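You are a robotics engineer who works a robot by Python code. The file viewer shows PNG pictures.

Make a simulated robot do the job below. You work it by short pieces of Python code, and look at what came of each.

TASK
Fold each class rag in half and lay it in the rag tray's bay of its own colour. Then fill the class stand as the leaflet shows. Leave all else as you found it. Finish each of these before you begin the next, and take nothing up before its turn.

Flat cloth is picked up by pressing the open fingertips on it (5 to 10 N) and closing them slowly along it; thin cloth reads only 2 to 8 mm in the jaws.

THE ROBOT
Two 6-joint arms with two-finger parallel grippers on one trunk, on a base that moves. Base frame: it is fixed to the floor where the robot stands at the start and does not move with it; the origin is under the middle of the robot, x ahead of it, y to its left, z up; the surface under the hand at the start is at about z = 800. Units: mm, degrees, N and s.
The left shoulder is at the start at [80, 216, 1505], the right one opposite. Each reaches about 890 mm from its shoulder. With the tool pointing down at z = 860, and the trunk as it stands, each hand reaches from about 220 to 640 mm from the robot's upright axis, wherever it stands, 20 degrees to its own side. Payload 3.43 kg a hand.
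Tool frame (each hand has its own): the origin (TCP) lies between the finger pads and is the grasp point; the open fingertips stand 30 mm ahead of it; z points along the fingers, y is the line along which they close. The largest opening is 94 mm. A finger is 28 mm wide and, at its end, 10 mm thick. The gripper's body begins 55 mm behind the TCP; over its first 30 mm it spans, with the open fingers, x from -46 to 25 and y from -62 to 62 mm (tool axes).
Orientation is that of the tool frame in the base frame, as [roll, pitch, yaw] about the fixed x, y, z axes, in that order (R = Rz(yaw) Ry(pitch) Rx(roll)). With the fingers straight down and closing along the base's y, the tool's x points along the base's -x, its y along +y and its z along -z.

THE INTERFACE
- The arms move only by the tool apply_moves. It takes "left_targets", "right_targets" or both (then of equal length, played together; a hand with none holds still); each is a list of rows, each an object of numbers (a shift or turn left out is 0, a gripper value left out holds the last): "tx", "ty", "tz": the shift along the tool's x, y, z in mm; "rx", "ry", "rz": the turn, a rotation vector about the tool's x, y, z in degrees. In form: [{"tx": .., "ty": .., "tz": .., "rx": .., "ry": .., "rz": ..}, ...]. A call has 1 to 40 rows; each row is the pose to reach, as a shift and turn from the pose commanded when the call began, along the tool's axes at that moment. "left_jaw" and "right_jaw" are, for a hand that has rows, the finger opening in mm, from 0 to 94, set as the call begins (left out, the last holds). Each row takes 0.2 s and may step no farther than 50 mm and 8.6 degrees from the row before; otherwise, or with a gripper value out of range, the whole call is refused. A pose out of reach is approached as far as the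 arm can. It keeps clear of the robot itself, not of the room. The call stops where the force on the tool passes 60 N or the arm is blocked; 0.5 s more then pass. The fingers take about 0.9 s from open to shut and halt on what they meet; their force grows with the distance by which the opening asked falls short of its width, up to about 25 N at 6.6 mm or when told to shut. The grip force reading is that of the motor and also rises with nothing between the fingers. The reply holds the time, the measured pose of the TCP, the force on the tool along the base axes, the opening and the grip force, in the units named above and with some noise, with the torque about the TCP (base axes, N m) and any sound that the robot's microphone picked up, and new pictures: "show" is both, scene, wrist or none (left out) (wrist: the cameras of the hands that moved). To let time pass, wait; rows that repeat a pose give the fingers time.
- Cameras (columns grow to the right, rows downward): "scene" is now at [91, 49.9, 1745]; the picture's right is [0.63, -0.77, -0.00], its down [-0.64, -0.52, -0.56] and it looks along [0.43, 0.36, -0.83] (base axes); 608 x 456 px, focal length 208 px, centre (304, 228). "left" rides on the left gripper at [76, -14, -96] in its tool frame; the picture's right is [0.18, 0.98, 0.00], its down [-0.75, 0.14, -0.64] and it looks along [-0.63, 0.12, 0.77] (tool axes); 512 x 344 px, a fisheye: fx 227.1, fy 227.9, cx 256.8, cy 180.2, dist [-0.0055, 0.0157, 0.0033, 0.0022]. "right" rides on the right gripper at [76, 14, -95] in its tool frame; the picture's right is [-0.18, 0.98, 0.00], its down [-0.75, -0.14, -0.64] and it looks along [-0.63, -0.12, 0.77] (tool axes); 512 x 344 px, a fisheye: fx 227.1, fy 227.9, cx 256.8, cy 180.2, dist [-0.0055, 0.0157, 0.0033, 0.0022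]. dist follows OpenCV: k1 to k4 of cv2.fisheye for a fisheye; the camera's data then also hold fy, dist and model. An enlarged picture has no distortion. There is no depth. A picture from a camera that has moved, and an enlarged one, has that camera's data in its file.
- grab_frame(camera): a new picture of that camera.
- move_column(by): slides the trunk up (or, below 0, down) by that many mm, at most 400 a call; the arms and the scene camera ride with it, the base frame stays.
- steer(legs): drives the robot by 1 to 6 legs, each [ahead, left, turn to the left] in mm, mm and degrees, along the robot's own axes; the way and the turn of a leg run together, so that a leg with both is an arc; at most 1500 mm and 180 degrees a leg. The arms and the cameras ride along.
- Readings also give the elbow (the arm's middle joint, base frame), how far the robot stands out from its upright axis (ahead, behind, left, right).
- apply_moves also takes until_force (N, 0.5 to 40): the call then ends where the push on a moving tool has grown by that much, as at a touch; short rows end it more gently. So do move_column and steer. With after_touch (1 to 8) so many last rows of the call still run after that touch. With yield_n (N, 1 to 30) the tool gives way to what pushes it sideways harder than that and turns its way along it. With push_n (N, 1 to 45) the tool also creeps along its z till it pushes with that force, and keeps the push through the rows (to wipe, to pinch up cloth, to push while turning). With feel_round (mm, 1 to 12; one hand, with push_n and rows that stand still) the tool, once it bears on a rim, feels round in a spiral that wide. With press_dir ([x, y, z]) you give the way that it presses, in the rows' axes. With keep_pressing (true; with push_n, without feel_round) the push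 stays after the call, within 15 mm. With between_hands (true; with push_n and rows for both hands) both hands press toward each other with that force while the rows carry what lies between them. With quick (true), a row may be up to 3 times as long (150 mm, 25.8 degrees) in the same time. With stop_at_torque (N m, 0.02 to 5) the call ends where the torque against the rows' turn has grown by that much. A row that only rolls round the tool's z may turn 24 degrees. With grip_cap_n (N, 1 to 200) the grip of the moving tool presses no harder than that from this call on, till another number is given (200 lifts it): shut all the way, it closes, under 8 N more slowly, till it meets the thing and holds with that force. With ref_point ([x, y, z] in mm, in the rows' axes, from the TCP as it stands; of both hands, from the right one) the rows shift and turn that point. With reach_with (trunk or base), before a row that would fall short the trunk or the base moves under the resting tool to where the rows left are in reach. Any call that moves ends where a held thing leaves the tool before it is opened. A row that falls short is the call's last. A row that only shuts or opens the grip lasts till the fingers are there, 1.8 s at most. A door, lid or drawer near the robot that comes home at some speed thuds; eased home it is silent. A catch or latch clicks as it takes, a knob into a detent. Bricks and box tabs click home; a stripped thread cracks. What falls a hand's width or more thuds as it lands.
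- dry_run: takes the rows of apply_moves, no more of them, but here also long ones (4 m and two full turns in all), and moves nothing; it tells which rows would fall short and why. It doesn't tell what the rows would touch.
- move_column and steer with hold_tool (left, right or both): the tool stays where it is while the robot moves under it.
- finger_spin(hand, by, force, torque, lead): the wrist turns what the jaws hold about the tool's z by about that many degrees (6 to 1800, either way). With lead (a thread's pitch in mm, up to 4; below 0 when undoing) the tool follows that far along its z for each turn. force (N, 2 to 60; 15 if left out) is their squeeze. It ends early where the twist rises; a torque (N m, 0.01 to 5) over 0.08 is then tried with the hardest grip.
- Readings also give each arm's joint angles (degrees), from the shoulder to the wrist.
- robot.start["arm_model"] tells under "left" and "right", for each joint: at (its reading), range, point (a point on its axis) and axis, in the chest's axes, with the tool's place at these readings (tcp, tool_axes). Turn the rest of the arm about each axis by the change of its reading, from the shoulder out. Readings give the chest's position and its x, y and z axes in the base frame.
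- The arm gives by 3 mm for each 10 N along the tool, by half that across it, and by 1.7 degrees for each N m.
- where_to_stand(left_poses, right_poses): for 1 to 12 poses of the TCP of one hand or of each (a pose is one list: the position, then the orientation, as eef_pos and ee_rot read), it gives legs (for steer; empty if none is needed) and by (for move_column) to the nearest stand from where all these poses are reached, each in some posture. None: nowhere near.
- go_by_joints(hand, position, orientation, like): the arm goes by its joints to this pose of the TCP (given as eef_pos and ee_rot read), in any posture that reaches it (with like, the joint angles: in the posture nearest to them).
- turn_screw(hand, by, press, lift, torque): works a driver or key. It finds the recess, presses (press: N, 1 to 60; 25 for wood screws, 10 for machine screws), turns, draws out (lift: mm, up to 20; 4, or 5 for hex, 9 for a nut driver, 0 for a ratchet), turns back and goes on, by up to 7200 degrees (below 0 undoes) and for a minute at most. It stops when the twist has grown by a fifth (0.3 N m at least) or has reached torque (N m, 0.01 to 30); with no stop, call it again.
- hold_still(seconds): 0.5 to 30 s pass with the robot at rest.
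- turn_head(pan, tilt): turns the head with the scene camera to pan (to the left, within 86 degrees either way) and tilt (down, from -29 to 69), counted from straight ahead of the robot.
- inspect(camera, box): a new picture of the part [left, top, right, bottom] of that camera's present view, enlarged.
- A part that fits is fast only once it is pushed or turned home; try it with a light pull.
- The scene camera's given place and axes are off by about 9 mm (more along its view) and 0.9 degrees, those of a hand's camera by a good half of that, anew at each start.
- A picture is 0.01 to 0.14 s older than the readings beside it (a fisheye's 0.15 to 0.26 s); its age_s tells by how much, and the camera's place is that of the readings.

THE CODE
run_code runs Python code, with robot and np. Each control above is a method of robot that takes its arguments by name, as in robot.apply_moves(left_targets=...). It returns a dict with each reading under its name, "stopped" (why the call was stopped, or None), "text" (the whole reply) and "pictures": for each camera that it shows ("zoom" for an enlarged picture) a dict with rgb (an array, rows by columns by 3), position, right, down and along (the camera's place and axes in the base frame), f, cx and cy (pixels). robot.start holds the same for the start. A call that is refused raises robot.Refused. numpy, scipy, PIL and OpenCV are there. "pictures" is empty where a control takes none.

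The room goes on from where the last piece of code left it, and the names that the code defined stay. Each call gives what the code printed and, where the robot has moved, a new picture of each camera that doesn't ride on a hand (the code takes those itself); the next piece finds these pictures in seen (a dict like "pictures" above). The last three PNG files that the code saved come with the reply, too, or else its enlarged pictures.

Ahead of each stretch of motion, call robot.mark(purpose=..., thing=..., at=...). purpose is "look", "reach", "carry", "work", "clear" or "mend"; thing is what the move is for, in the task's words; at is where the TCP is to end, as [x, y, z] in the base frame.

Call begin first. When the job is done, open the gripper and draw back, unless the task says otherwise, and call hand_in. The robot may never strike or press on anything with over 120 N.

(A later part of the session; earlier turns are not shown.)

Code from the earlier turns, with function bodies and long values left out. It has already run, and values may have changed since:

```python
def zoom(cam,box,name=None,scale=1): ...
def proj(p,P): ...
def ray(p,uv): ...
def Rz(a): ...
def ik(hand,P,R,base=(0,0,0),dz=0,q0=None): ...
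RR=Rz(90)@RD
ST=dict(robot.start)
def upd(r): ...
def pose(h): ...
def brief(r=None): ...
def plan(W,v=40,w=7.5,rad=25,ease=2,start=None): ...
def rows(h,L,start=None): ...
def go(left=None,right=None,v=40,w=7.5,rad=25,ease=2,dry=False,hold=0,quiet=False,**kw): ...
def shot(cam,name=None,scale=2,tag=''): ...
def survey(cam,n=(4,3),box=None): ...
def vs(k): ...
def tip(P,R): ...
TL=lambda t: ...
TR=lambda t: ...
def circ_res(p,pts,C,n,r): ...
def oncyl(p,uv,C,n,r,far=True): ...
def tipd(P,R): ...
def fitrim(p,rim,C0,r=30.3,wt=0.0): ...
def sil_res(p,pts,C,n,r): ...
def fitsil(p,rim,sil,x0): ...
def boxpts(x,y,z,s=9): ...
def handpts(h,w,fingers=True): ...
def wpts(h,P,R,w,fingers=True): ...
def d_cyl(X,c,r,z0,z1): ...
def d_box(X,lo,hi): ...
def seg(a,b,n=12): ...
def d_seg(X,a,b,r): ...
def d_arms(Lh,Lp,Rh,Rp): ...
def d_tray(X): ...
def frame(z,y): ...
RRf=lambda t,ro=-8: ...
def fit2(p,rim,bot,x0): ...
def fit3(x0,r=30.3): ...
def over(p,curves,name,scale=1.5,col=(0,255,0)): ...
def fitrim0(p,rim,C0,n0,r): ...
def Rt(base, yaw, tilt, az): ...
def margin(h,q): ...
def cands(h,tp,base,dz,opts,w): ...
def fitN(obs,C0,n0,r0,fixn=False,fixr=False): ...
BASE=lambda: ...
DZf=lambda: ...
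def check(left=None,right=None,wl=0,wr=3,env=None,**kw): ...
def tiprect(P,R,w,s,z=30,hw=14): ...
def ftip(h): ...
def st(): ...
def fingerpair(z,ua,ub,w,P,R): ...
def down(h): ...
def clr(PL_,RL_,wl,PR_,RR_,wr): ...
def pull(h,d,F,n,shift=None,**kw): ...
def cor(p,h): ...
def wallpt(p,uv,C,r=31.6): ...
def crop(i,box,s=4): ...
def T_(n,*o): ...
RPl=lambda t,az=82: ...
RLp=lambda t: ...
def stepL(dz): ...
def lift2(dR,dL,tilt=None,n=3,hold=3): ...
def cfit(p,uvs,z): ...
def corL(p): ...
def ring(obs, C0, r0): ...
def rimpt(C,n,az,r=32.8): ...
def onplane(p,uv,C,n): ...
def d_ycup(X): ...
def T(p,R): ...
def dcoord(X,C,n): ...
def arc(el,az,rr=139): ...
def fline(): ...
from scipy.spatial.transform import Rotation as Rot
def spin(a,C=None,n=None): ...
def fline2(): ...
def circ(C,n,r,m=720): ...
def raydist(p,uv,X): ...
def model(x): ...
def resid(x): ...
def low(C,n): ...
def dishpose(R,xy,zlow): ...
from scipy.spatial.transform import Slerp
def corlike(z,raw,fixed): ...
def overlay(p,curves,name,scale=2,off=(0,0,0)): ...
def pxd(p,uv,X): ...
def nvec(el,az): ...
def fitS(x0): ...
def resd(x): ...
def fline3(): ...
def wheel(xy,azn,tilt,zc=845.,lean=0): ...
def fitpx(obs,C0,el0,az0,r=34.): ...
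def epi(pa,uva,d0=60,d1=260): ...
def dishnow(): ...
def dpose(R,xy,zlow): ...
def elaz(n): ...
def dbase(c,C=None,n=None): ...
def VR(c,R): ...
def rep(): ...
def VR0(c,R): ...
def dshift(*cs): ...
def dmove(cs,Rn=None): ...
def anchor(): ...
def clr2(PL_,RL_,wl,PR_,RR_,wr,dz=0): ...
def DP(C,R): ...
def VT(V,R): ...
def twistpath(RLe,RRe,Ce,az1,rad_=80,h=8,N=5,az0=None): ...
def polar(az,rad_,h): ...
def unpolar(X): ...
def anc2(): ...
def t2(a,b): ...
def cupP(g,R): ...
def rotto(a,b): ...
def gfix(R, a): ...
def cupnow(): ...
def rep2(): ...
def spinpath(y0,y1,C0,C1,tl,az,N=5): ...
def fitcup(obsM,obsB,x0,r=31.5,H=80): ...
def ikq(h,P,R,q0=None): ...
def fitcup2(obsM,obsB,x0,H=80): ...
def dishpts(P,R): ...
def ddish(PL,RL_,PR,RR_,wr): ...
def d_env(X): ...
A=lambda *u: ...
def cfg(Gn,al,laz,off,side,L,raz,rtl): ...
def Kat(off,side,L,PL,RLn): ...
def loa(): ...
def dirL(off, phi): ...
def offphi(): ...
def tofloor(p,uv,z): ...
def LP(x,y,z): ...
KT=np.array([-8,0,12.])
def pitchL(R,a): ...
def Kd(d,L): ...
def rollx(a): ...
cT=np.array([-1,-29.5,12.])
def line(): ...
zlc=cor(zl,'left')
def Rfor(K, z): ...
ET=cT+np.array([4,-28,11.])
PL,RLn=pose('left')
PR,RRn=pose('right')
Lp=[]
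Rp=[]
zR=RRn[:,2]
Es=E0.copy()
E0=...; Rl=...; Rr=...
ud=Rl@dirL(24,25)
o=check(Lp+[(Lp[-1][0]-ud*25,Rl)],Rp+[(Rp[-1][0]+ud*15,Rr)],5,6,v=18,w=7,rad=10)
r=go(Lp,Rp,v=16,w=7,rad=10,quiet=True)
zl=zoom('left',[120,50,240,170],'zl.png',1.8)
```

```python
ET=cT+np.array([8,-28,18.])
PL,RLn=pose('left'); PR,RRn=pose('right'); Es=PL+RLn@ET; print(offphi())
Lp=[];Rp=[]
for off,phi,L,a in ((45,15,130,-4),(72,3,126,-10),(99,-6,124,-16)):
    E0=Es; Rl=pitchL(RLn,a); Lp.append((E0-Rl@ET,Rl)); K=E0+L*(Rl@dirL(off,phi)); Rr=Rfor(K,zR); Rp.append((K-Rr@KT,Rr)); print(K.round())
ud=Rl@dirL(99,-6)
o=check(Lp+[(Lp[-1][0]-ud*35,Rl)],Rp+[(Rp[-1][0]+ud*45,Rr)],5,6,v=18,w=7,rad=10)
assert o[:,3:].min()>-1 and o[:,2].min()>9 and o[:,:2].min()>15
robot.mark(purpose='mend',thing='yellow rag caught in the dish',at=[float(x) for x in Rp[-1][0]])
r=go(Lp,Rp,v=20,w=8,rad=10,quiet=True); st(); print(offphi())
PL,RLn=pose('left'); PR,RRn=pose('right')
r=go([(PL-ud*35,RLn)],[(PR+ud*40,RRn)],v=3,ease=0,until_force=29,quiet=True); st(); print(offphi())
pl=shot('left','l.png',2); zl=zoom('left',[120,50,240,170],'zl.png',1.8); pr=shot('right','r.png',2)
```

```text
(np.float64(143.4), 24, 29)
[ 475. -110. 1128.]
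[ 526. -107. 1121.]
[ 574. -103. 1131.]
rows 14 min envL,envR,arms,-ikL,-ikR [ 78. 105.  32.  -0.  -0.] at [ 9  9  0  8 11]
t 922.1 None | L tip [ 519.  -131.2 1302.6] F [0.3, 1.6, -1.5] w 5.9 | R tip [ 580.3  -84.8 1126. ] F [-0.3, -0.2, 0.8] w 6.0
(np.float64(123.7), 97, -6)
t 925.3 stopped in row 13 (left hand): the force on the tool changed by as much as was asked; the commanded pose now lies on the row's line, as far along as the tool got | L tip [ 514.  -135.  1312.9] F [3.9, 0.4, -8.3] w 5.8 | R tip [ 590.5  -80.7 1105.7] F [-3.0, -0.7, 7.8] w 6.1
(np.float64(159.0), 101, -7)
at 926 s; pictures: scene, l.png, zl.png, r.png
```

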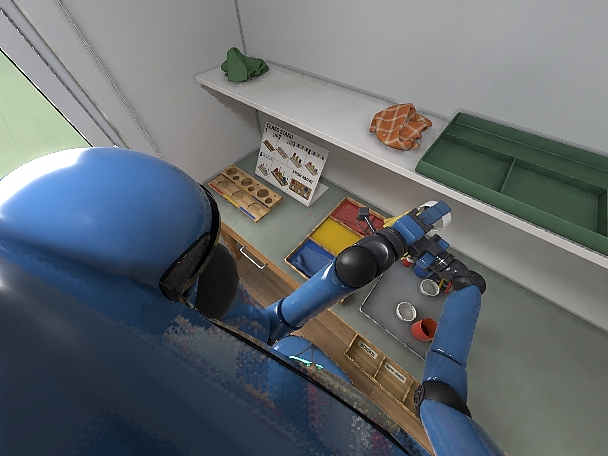

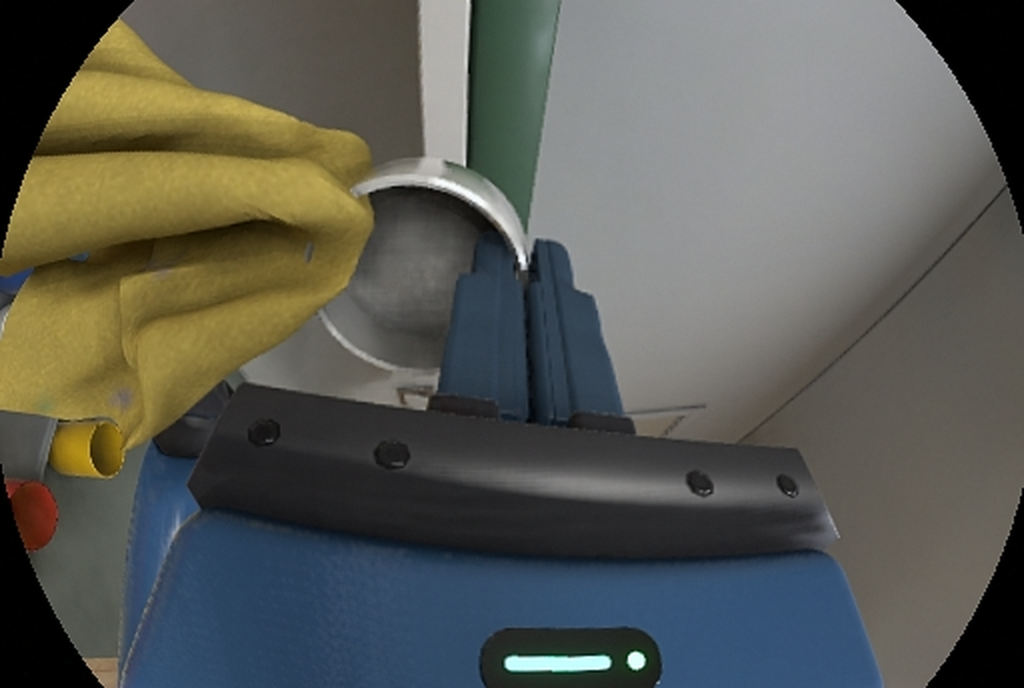

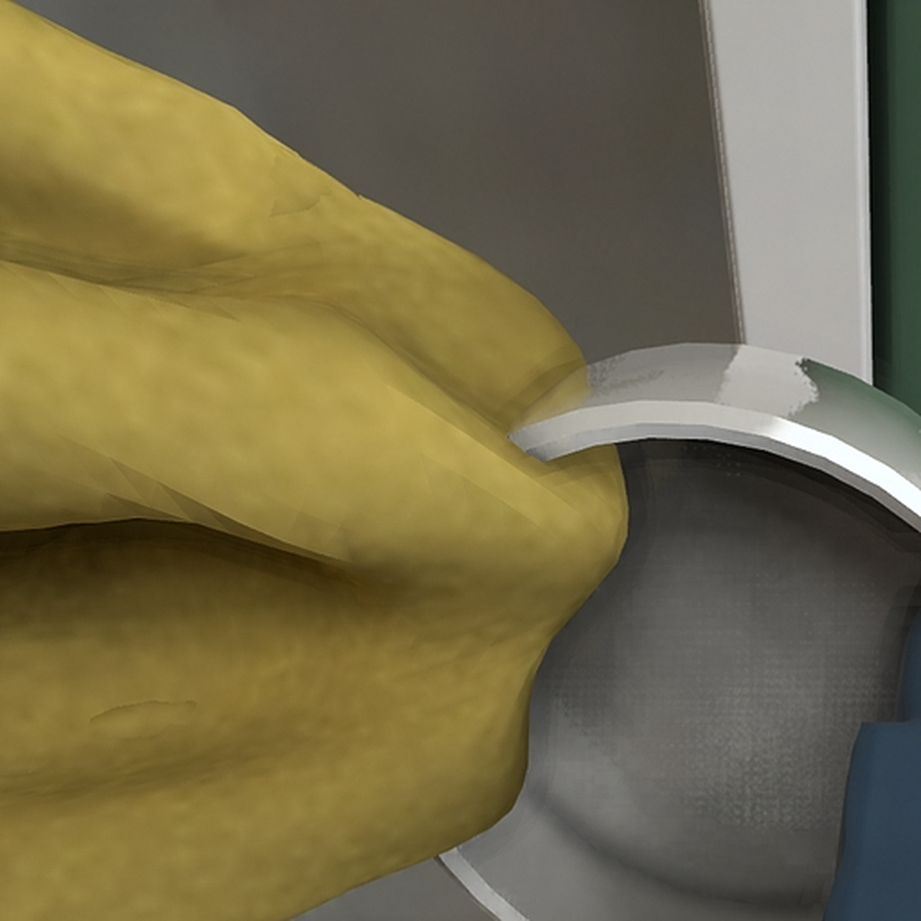

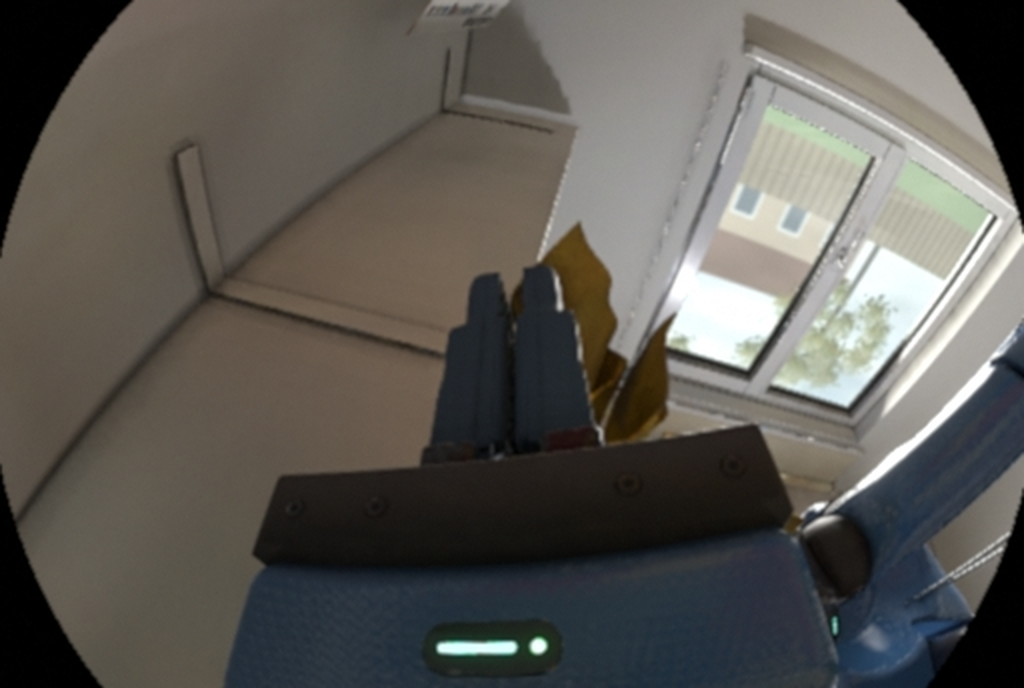

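```python
r=upd(robot.hold_still(seconds=0.5)); line(); print(r['right_grip_force'],r['right_gripper_width'])
zs=zoom('scene',[400,205,470,275],'zs.png',1.5); zr=zoom('right',[160,70,360,240],'zr.png',1.8); zl=zoom('left',[0,80,200,260],'zl.png',1.8)
```

```text
f [ 0.3 -9.   2.3] torque line nearest G [  0. -27.  14.] K line [ 22. -28.   7.] K [  27. -183.   47.]
21.6 6.1
at 928 s; pictures: scene, zs.png, zr.png, zl.png
```

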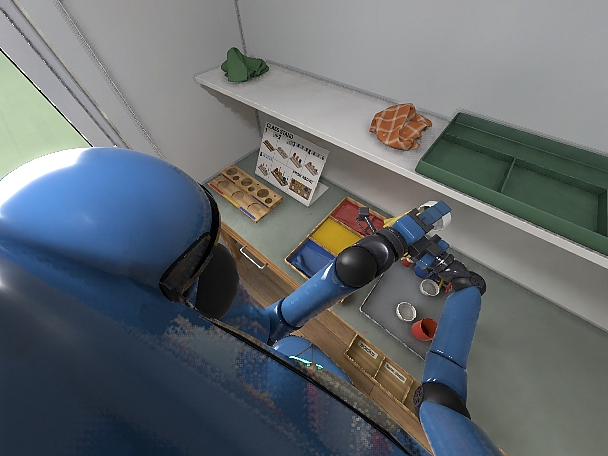

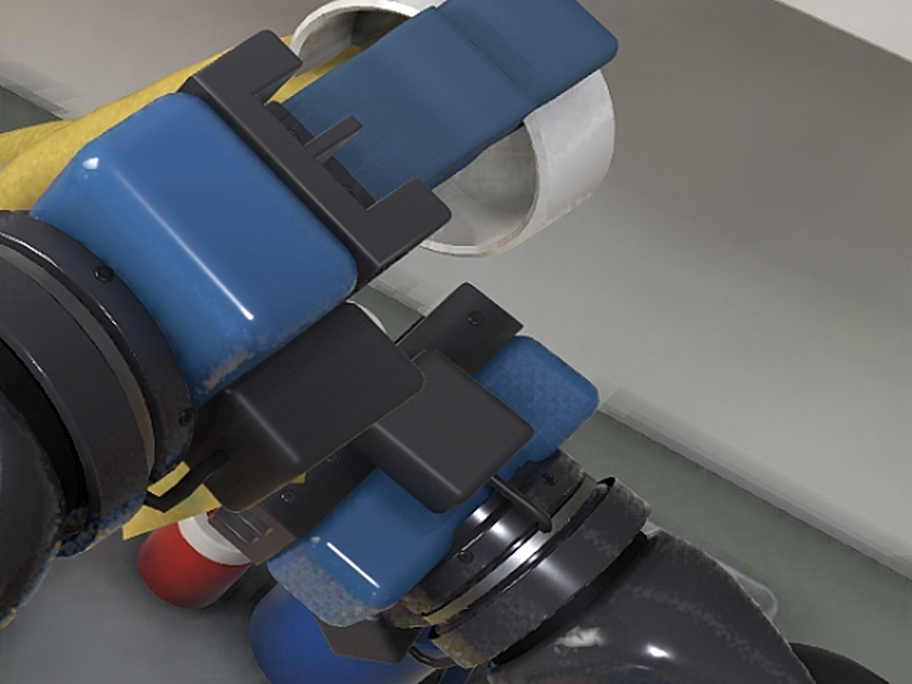

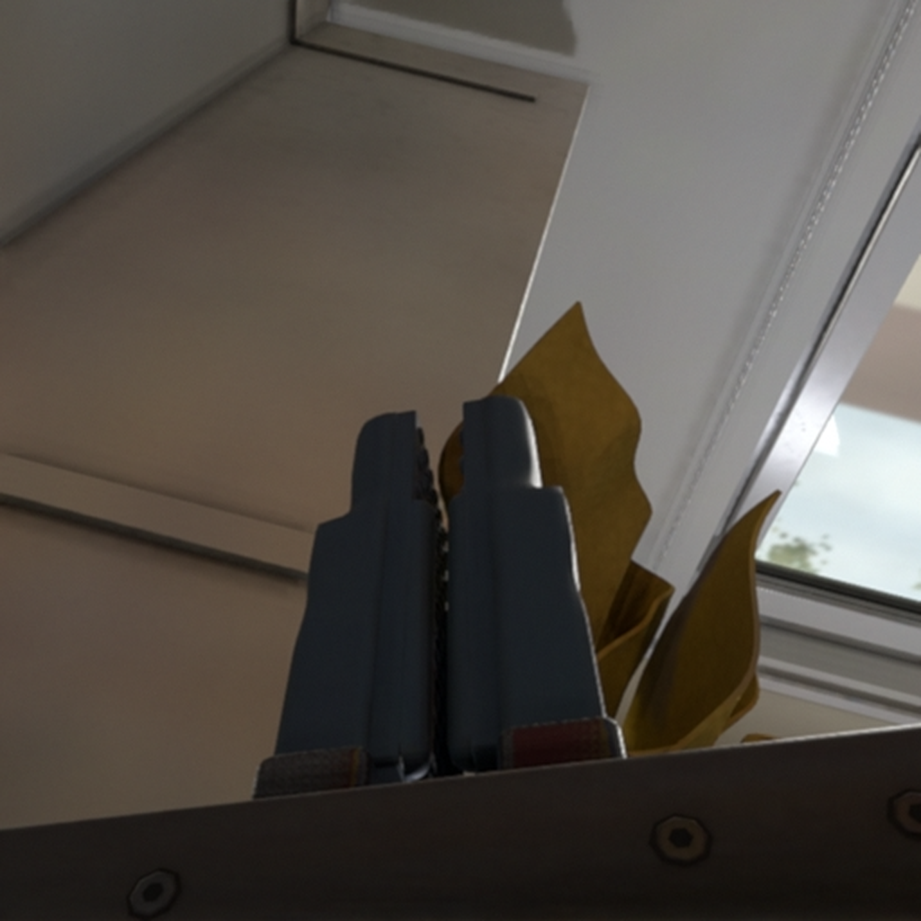

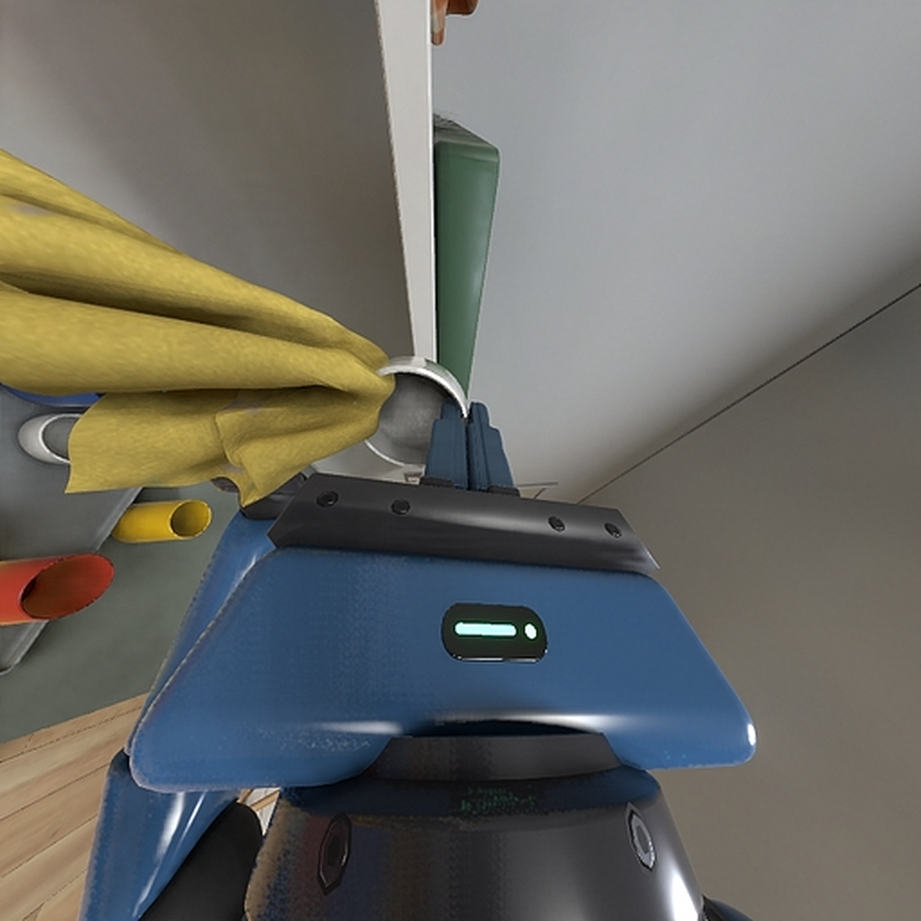

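```python
PL,RLn=pose('left'); PR,RRn=pose('right'); print(ST['right_joint angles'])
KT=np.array([-10,0,4.]); ET=cT+np.array([0,-27,15.]); E0=PL+RLn@ET; K0=PR+RRn@KT; ud=(K0-E0)/np.linalg.norm(K0-E0); print(offphi())
Rr=Rz(-10)@RRn@Rz(-46); Kn=K0-ud*6
Rp=[(Kn-Rr@KT,Rr)]; print(ikq('right',*Rp[0]))
o=check(None,Rp,5,6,v=18,w=7)
assert o[:,3:].min()>-1 and o[:,2].min()>9 and o[:,:2].min()>15
robot.mark(purpose='mend',thing='yellow rag caught in the dish',at=[float(x) for x in Rp[-1][0]])
r=go(None,Rp,v=18,w=7,quiet=True,hold=2); st(); print(offphi()); line()
pr=shot('right','r.png',2); print(proj(pr,E0))
```

```text
[-6.5, 18.3, 0.0, 78.2, 92.2, -72.5, -104.2]
(np.float64(158.3), 102, -7)
(array([  -8.,   13.,    0.,   87.,   89.,  -61., -146.]), 0.0)
rows 9 min envL,envR,arms,-ikL,-ikR [ 80.  97. 134.  -0.  -0.] at [0 6 8 0 8]
t 930.4 None | L tip [ 512.8 -134.  1313.7] F [1.6, 0.2, -6.5] w 5.8 | R tip [ 594.8  -86.1 1115.2] F [-1.6, -1.0, 4.3] w 6.3
(np.float64(153.2), 101, -7)
f [ 0.3 -5.7  0.9] torque line nearest G [  6. -27.  12.] K line [  9. -25.  20.] K [  18. -176.   45.]
[165.7 300.9]
at 930 s; pictures: scene, r.png
```

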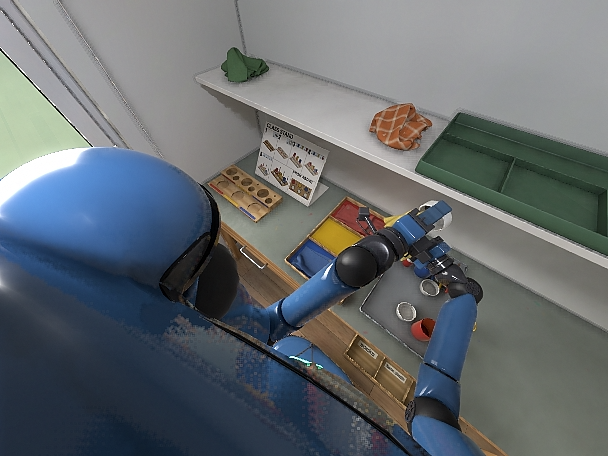

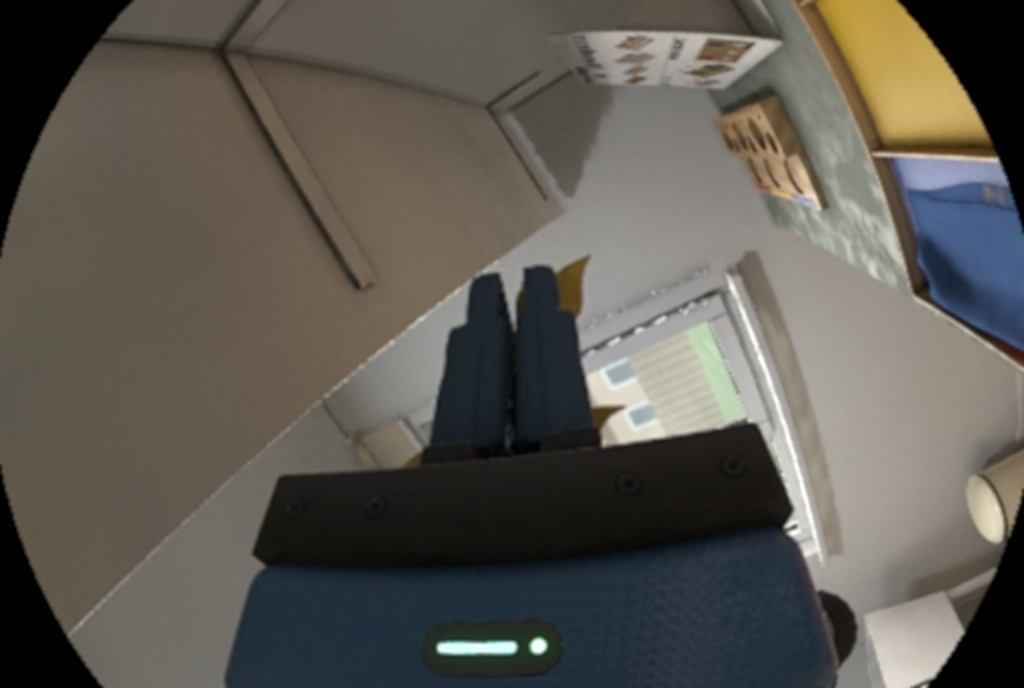

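```python
PL,RLn=pose('left'); PR,RRn=pose('right'); K0=PR+RRn@KT; E0=PL+RLn@(cT+[6,-27,14]); ud=(K0-E0)/np.linalg.norm(K0-E0)
Lp=[(PL-ud*30,RLn)]; Rp=[(PR+ud*45,RRn)]
o=check(Lp,Rp,5,6,v=5,w=7)
assert o[:,3:].min()>-1 and o[:,2].min()>9 and o[:,:2].min()>15
robot.mark(purpose='mend',thing='yellow rag caught in the dish',at=[float(x) for x in Rp[-1][0]])
r=go(Lp,Rp,v=2.5,ease=0,until_force=33,quiet=True); st(); print(offphi()); print(r['text'][-300:])
pl=shot('left','l.png',2); zl=zoom('left',[120,50,240,170],'zl.png',1.8); pr=shot('right','r.png',2)
```

```text
rows 11 min envL,envR,arms,-ikL,-ikR [ 81.  99. 137.  -4.  -0.] at [ 0  0  0 10  0]
Traceback (most recent call last):
  File "code510", line 4, in <module>
    assert o[:,3:].min()>-1 and o[:,2].min()>9 and o[:,:2].min()>15
           ^^^^^^^^^^^^^^^^^^^^^^^^^^^^^^^^^^^^^^^^^^^^^^^^^^^^^^^^
AssertionError
at 930 s; pictures: none, as the robot has not moved
```

```python
Rp=[(PR+ud*75,RRn)]
o=check(None,Rp,5,6,v=5,w=7)
assert o[:,3:].min()>-1 and o[:,2].min()>9 and o[:,:2].min()>15
robot.mark(purpose='mend',thing='yellow rag caught in the dish',at=[float(x) for x in Rp[-1][0]])
r=go(None,Rp,v=4,ease=0,until_force=33,quiet=True); st(); print(offphi()); print(r['text'][-300:])
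pl=shot('left','l.png',2); zl=zoom('left',[120,50,240,170],'zl.png',1.8); pr=shot('right','r.png',2)
```

```text
rows 17 min envL,envR,arms,-ikL,-ikR [ 81.  85. 136.  -0.  -0.] at [ 0 16  0  0  1]
t 934.3 stopped in row 17 (right hand): the held thing left the tool; the commanded pose is now the measured one | L tip [ 513.  -135.2 1318.6] F [0.9, 0.3, -0.4] w 5.8 | R tip [ 619.5  -80.8 1055.9] F [-0.6, 0.0, -0.2] w 0.0
(np.float64(222.1), 101, -6)
.3, 0.1]
stands out: [655.0, 332.0, 324.0, 324.0]
chest position: [-0.2, -150.0, 1422.2]
chest axes: [[1.0, 0.0012, -0.0002], [-0.0012, 1.0, 0.0], [0.0002, 0.0, 1.0]]
head pan, tilt: [39.3, 55.8]
stopped in row 17 (right hand): the held thing left the tool; the commanded pose is now the measured one
at 935 s; pictures: scene, l.png, zl.png, r.png
```

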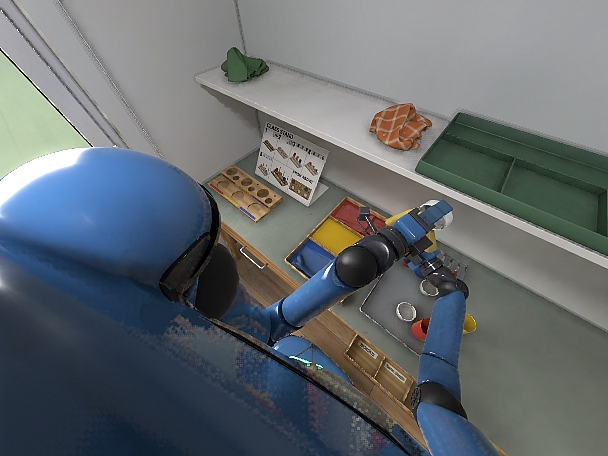

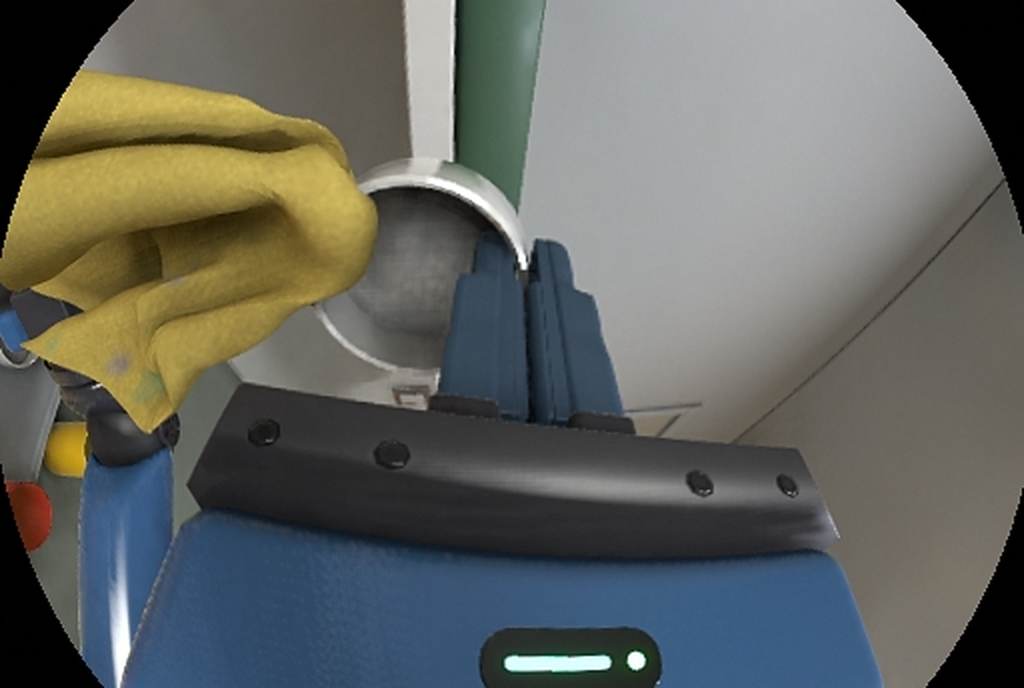

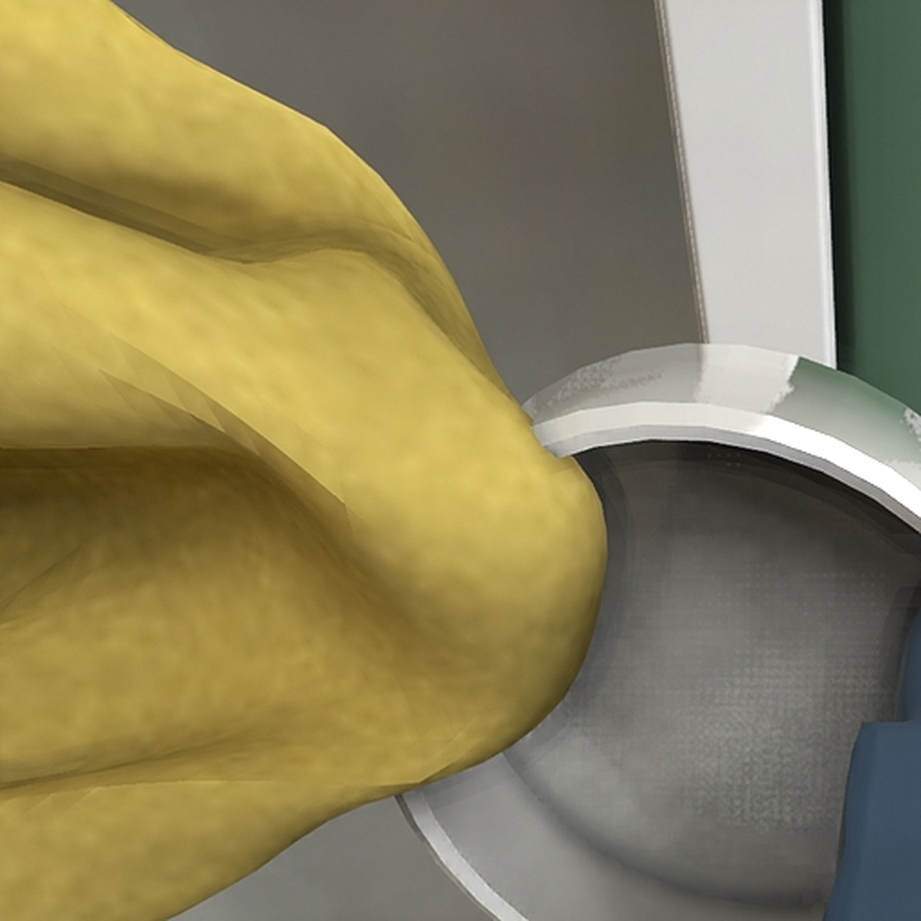

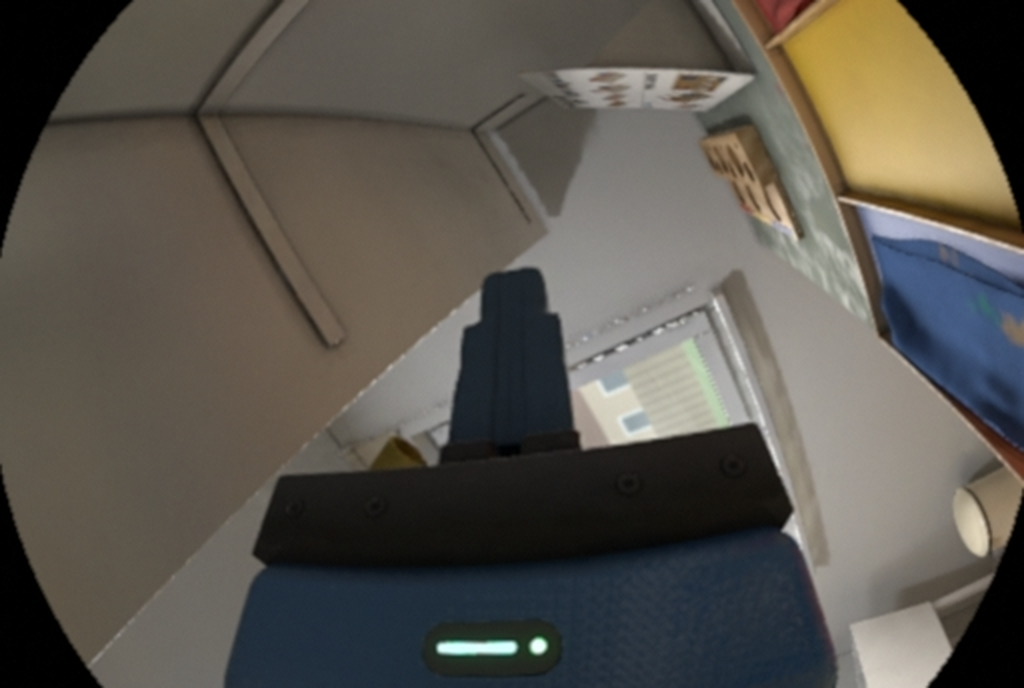

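```python
PL,RLn=pose('left'); PR,RRn=pose('right'); print(elaz(RLn[:,0]),elaz(RLn[:,2]))
Rb=Rt(RR,90-90,90,90)
tpre=LP(-85,-98,40)
Rp=[T(LP(-70,-200,55),Slerp([0,1],Rot.from_matrix([RRn,Rb]))(0.55).as_matrix()),T(tpre,Rb)]
print(tpre,ikq('right',*Rp[-1]))
o=check(None,Rp,5,80,v=30,w=8,rad=20)
assert o[:,3:].min()>-1 and o[:,2].min()>10 and o[:,:2].min()>15
robot.mark(purpose='mend',thing='yellow rag caught in the dish',at=[float(x) for x in Rp[-1][0]])
r=go(None,Rp,v=30,w=8,rad=20,quiet=True,right_jaw=80); st()
pr=shot('right','r.png',2); q=proj(pr,LP(0,-40,15)); print(q)
zr=zoom('right',[int(q[0]-45),int(q[1]-50),int(q[0]+45),int(q[1]+40)],'zr.png',1.8); zrc=cor(zr,'right'); zs=zoom('scene',[390,185,470,245],'zs.png',1.5)
```

```text
[ 8. 72.] [  8. 341.]
[ 529.4 -211.3 1184.2] (array([ 10.,  19.,   0.,  95.,  94., -99., -66.]), 0.0)
rows 11 min envL,envR,arms,-ikL,-ikR [ 81.  60. 106.  -0.  -0.] at [ 0 10 10  0  2]
t 938.0 None | L tip [ 512.6 -134.6 1317.3] F [-0.5, 0.0, -0.6] w 5.8 | R tip [ 528.4 -210.6 1182.1] F [-0.9, 0.4, -0.2] w 80.0
[273.6 156.2]
at 938 s; pictures: scene, r.png, zr.png, zs.png
```

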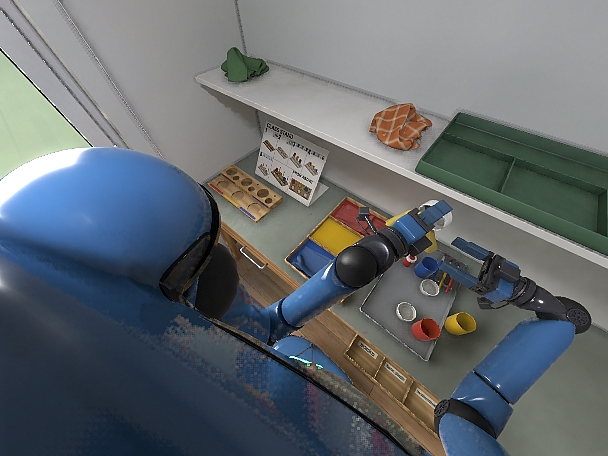

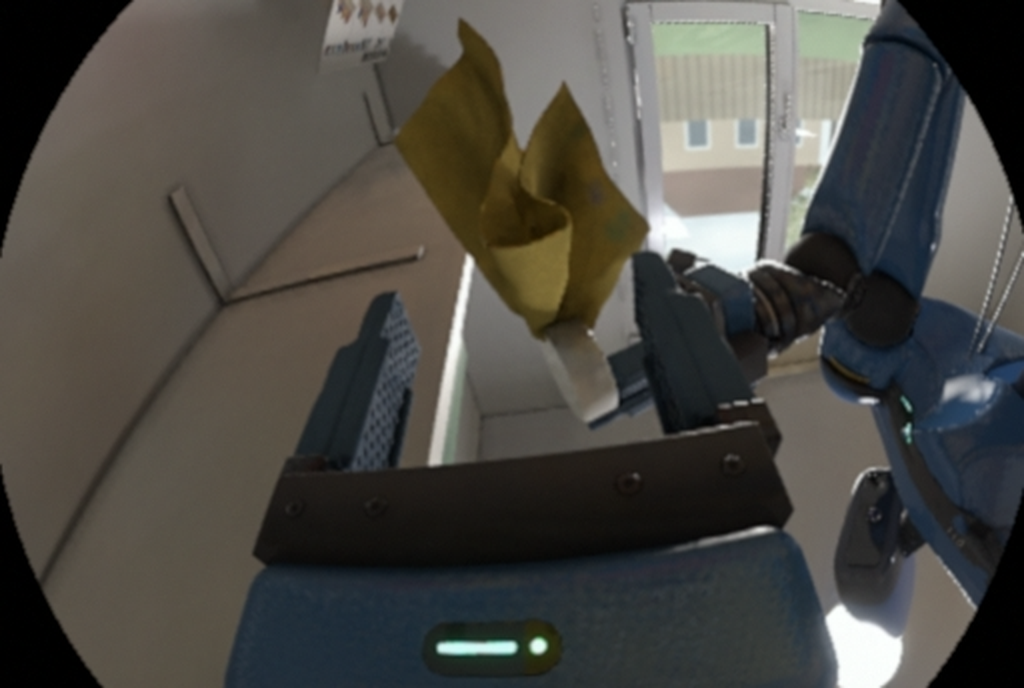

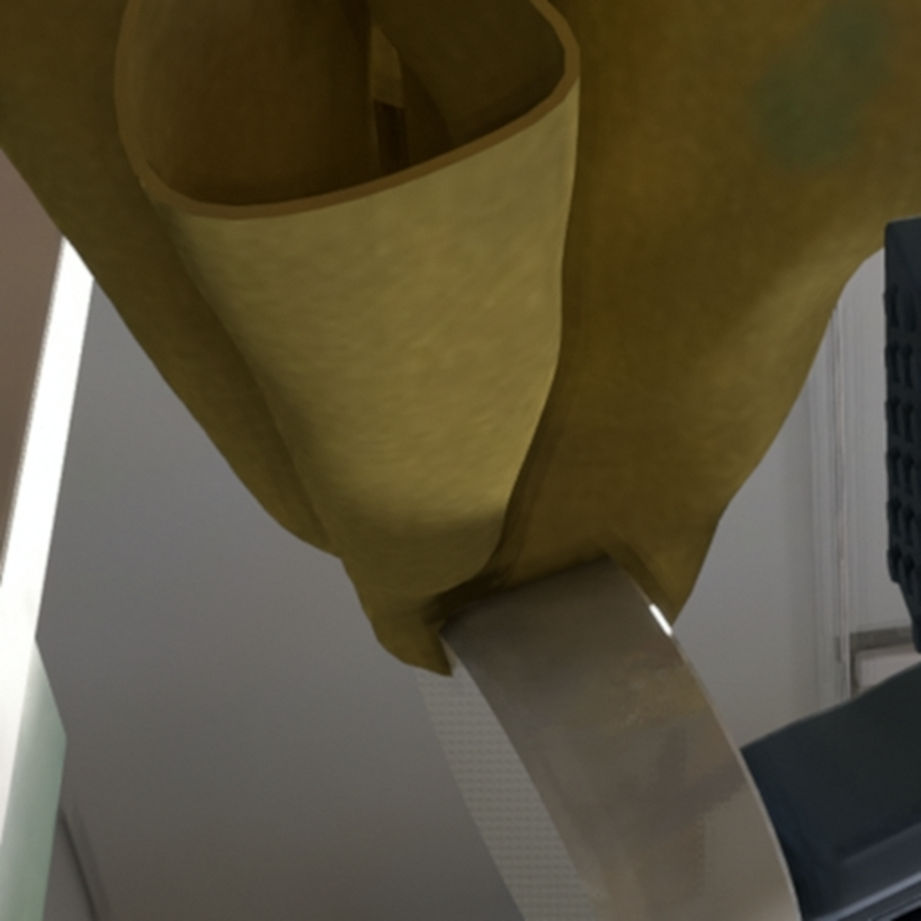

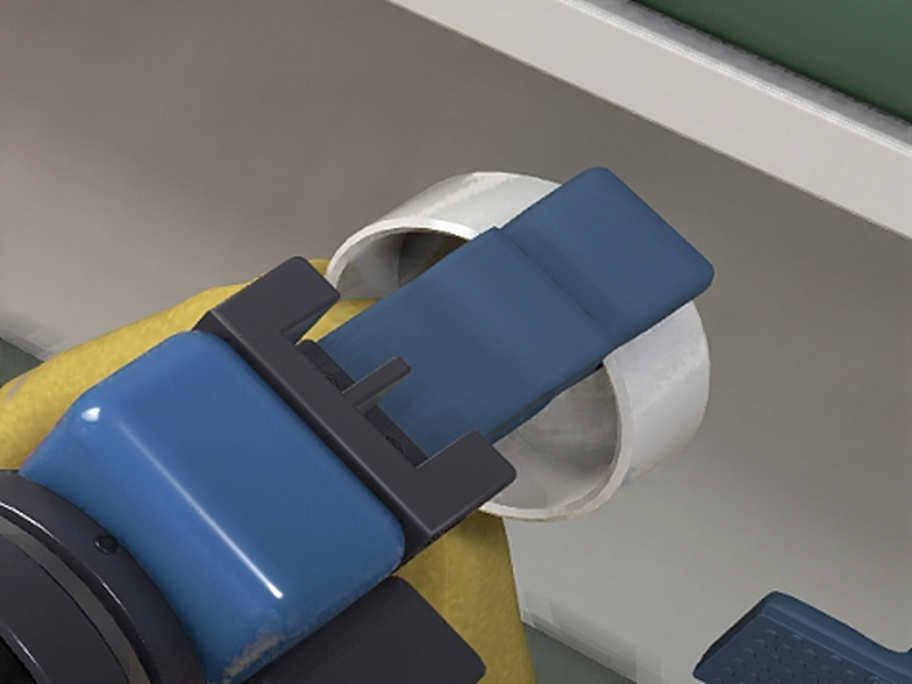

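```python
zr=zoom('right',[190,0,340,180],'zr.png',1.8); zrc=cor(zr,'right'); zs=zoom('scene',[385,205,465,265],'zs.png',1.5)
prc=cor(pr,'right'); PL,RLn=pose('left'); A_=LP(4,-27,15)
def rel(X): PL,RLn=pose('left'); return (RLn.T@(X-PL)-cT).round()
for nm,uv in (('near',(264,121.5)),('l',(244,122)),('r',(285,110)),('c1',(231,9)),('c2',(282,40))):
    d=ray(prc,np.array(uv,float)); o_=np.array(prc['position']); print(nm,[(rel(o_+t*d).tolist(),round(np.linalg.norm(o_+t*d-A_))) for t in (140,160,180,200,220)])
E1=epi(prc,np.array([264,121.5]),120,260); E2=epi(prc,np.array([285,110.]),120,260)
overlay(zs,[(E1,'red'),(E2,'blue'),(circ(*dishnow(),34,60),'cyan')],'o1.png',1.5,off=(-3,-19,0))
```

```text
near [([-93.0, -117.0, 30.0], 133), ([-74.0, -111.0, 26.0], 115), ([-55.0, -105.0, 22.0], 98), ([-37.0, -98.0, 19.0], 82), ([-18.0, -92.0, 15.0], 69)]
l [([-89.0, -121.0, 41.0], 135), ([-70.0, -116.0, 39.0], 118), ([-51.0, -110.0, 37.0], 102), ([-32.0, -104.0, 35.0], 87), ([-13.0, -98.0, 32.0], 75)]
r [([-95.0, -120.0, 16.0], 136), ([-77.0, -114.0, 10.0], 119), ([-59.0, -108.0, 4.0], 103), ([-41.0, -102.0, -1.0], 89), ([-23.0, -96.0, -7.0], 77)]
c1 [([-89.0, -188.0, 23.0], 186), ([-70.0, -191.0, 18.0], 180), ([-51.0, -195.0, 13.0], 177), ([-32.0, -199.0, 9.0], 176), ([-13.0, -203.0, 4.0], 177)]
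c2 [([-93.0, -160.0, 2.0], 166), ([-75.0, -160.0, -5.0], 156), ([-56.0, -160.0, -13.0], 149), ([-38.0, -160.0, -20.0], 143), ([-19.0, -159.0, -28.0], 141)]
at 938 s; pictures: zr.png, zs.png, o1.png
```

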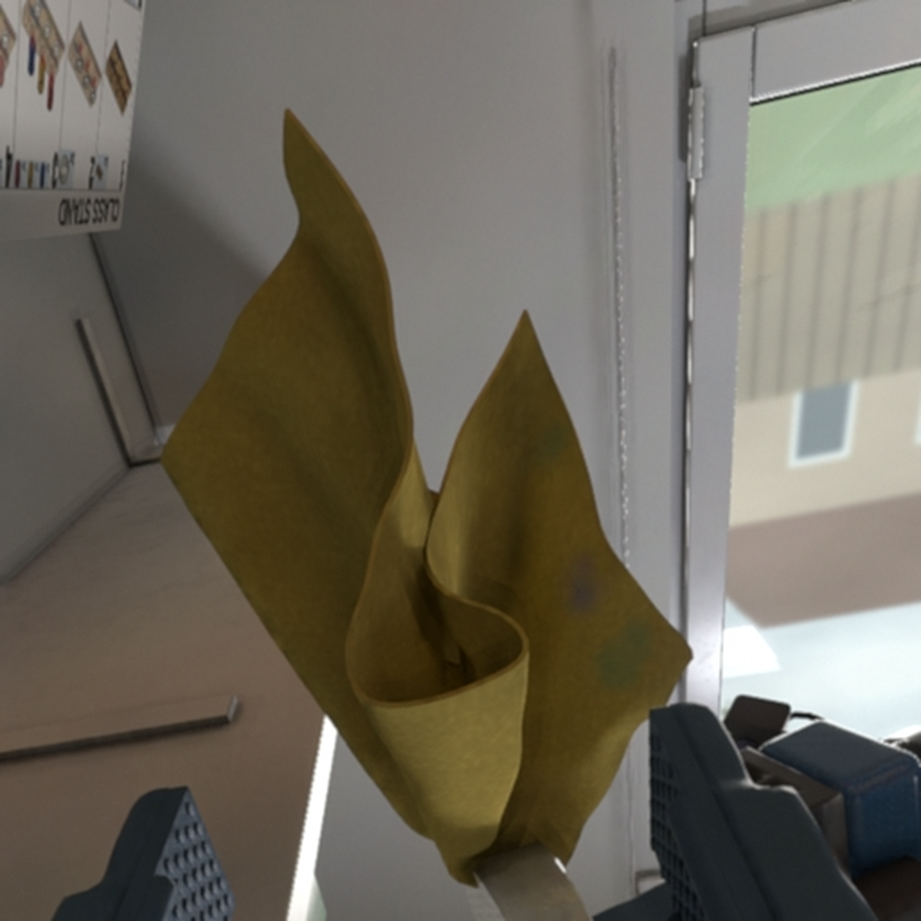

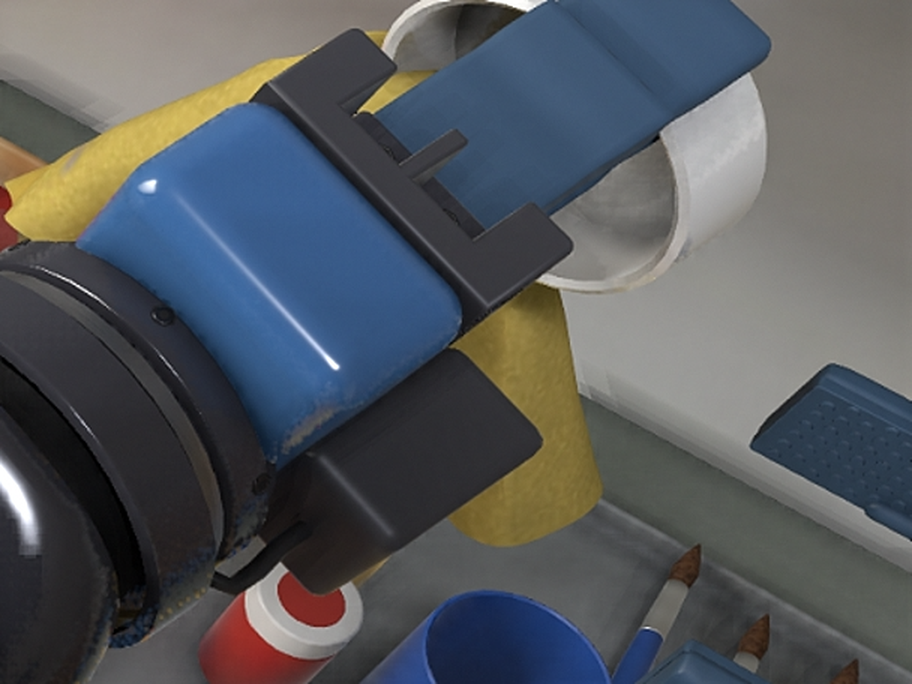

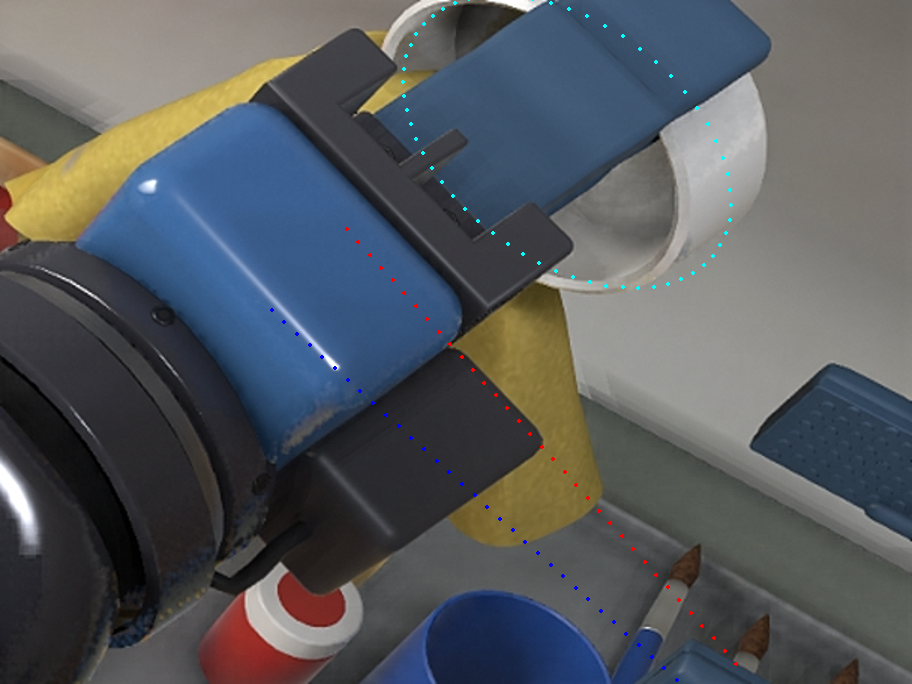

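```python
PL,RLn=pose('left'); PR,RRn=pose('right')
z=RLn@np.array([0.97,0.22,-0.05]); z/=np.linalg.norm(z); E0=LP(4,-27,13); Kp=LP(-58,-104,21)
Rg=Rfor(Kp,z); print(Rg.round(2))
Rp=[T(Kp-22*z,Rg),T(Kp+17*z,Rg)]
o=check(None,Rp,5,56,v=12,w=8,rad=6)
assert o[:,3:].min()>-1 and o[:,2].min()>10 and o[:,:2].min()>15
robot.mark(purpose='mend',thing='yellow rag caught in the dish',at=[float(x) for x in Rp[-1][0]])
r=go(None,Rp,v=12,w=8,rad=6,quiet=True,right_jaw=54); st()
zr=zoom('right',[170,60,350,240],'zr.png',1.8); zs=zoom('scene',[400,215,480,275],'zs.png',1.5)
```

```text
[[ 0.3 -0.9  0.2]
 [ 0.3  0.3  0.9]
 [-0.9 -0.2  0.3]]
rows 9 min envL,envR,arms,-ikL,-ikR [81. 65. 78. -0. -0.] at [0 0 8 0 2]
t 940.3 None | L tip [ 512.7 -134.5 1317.3] F [-0.2, 0.0, -0.6] w 5.8 | R tip [ 523.7 -162.4 1187. ] F [0.2, -0.2, -0.2] w 53.5
at 940 s; pictures: scene, zr.png, zs.png
```

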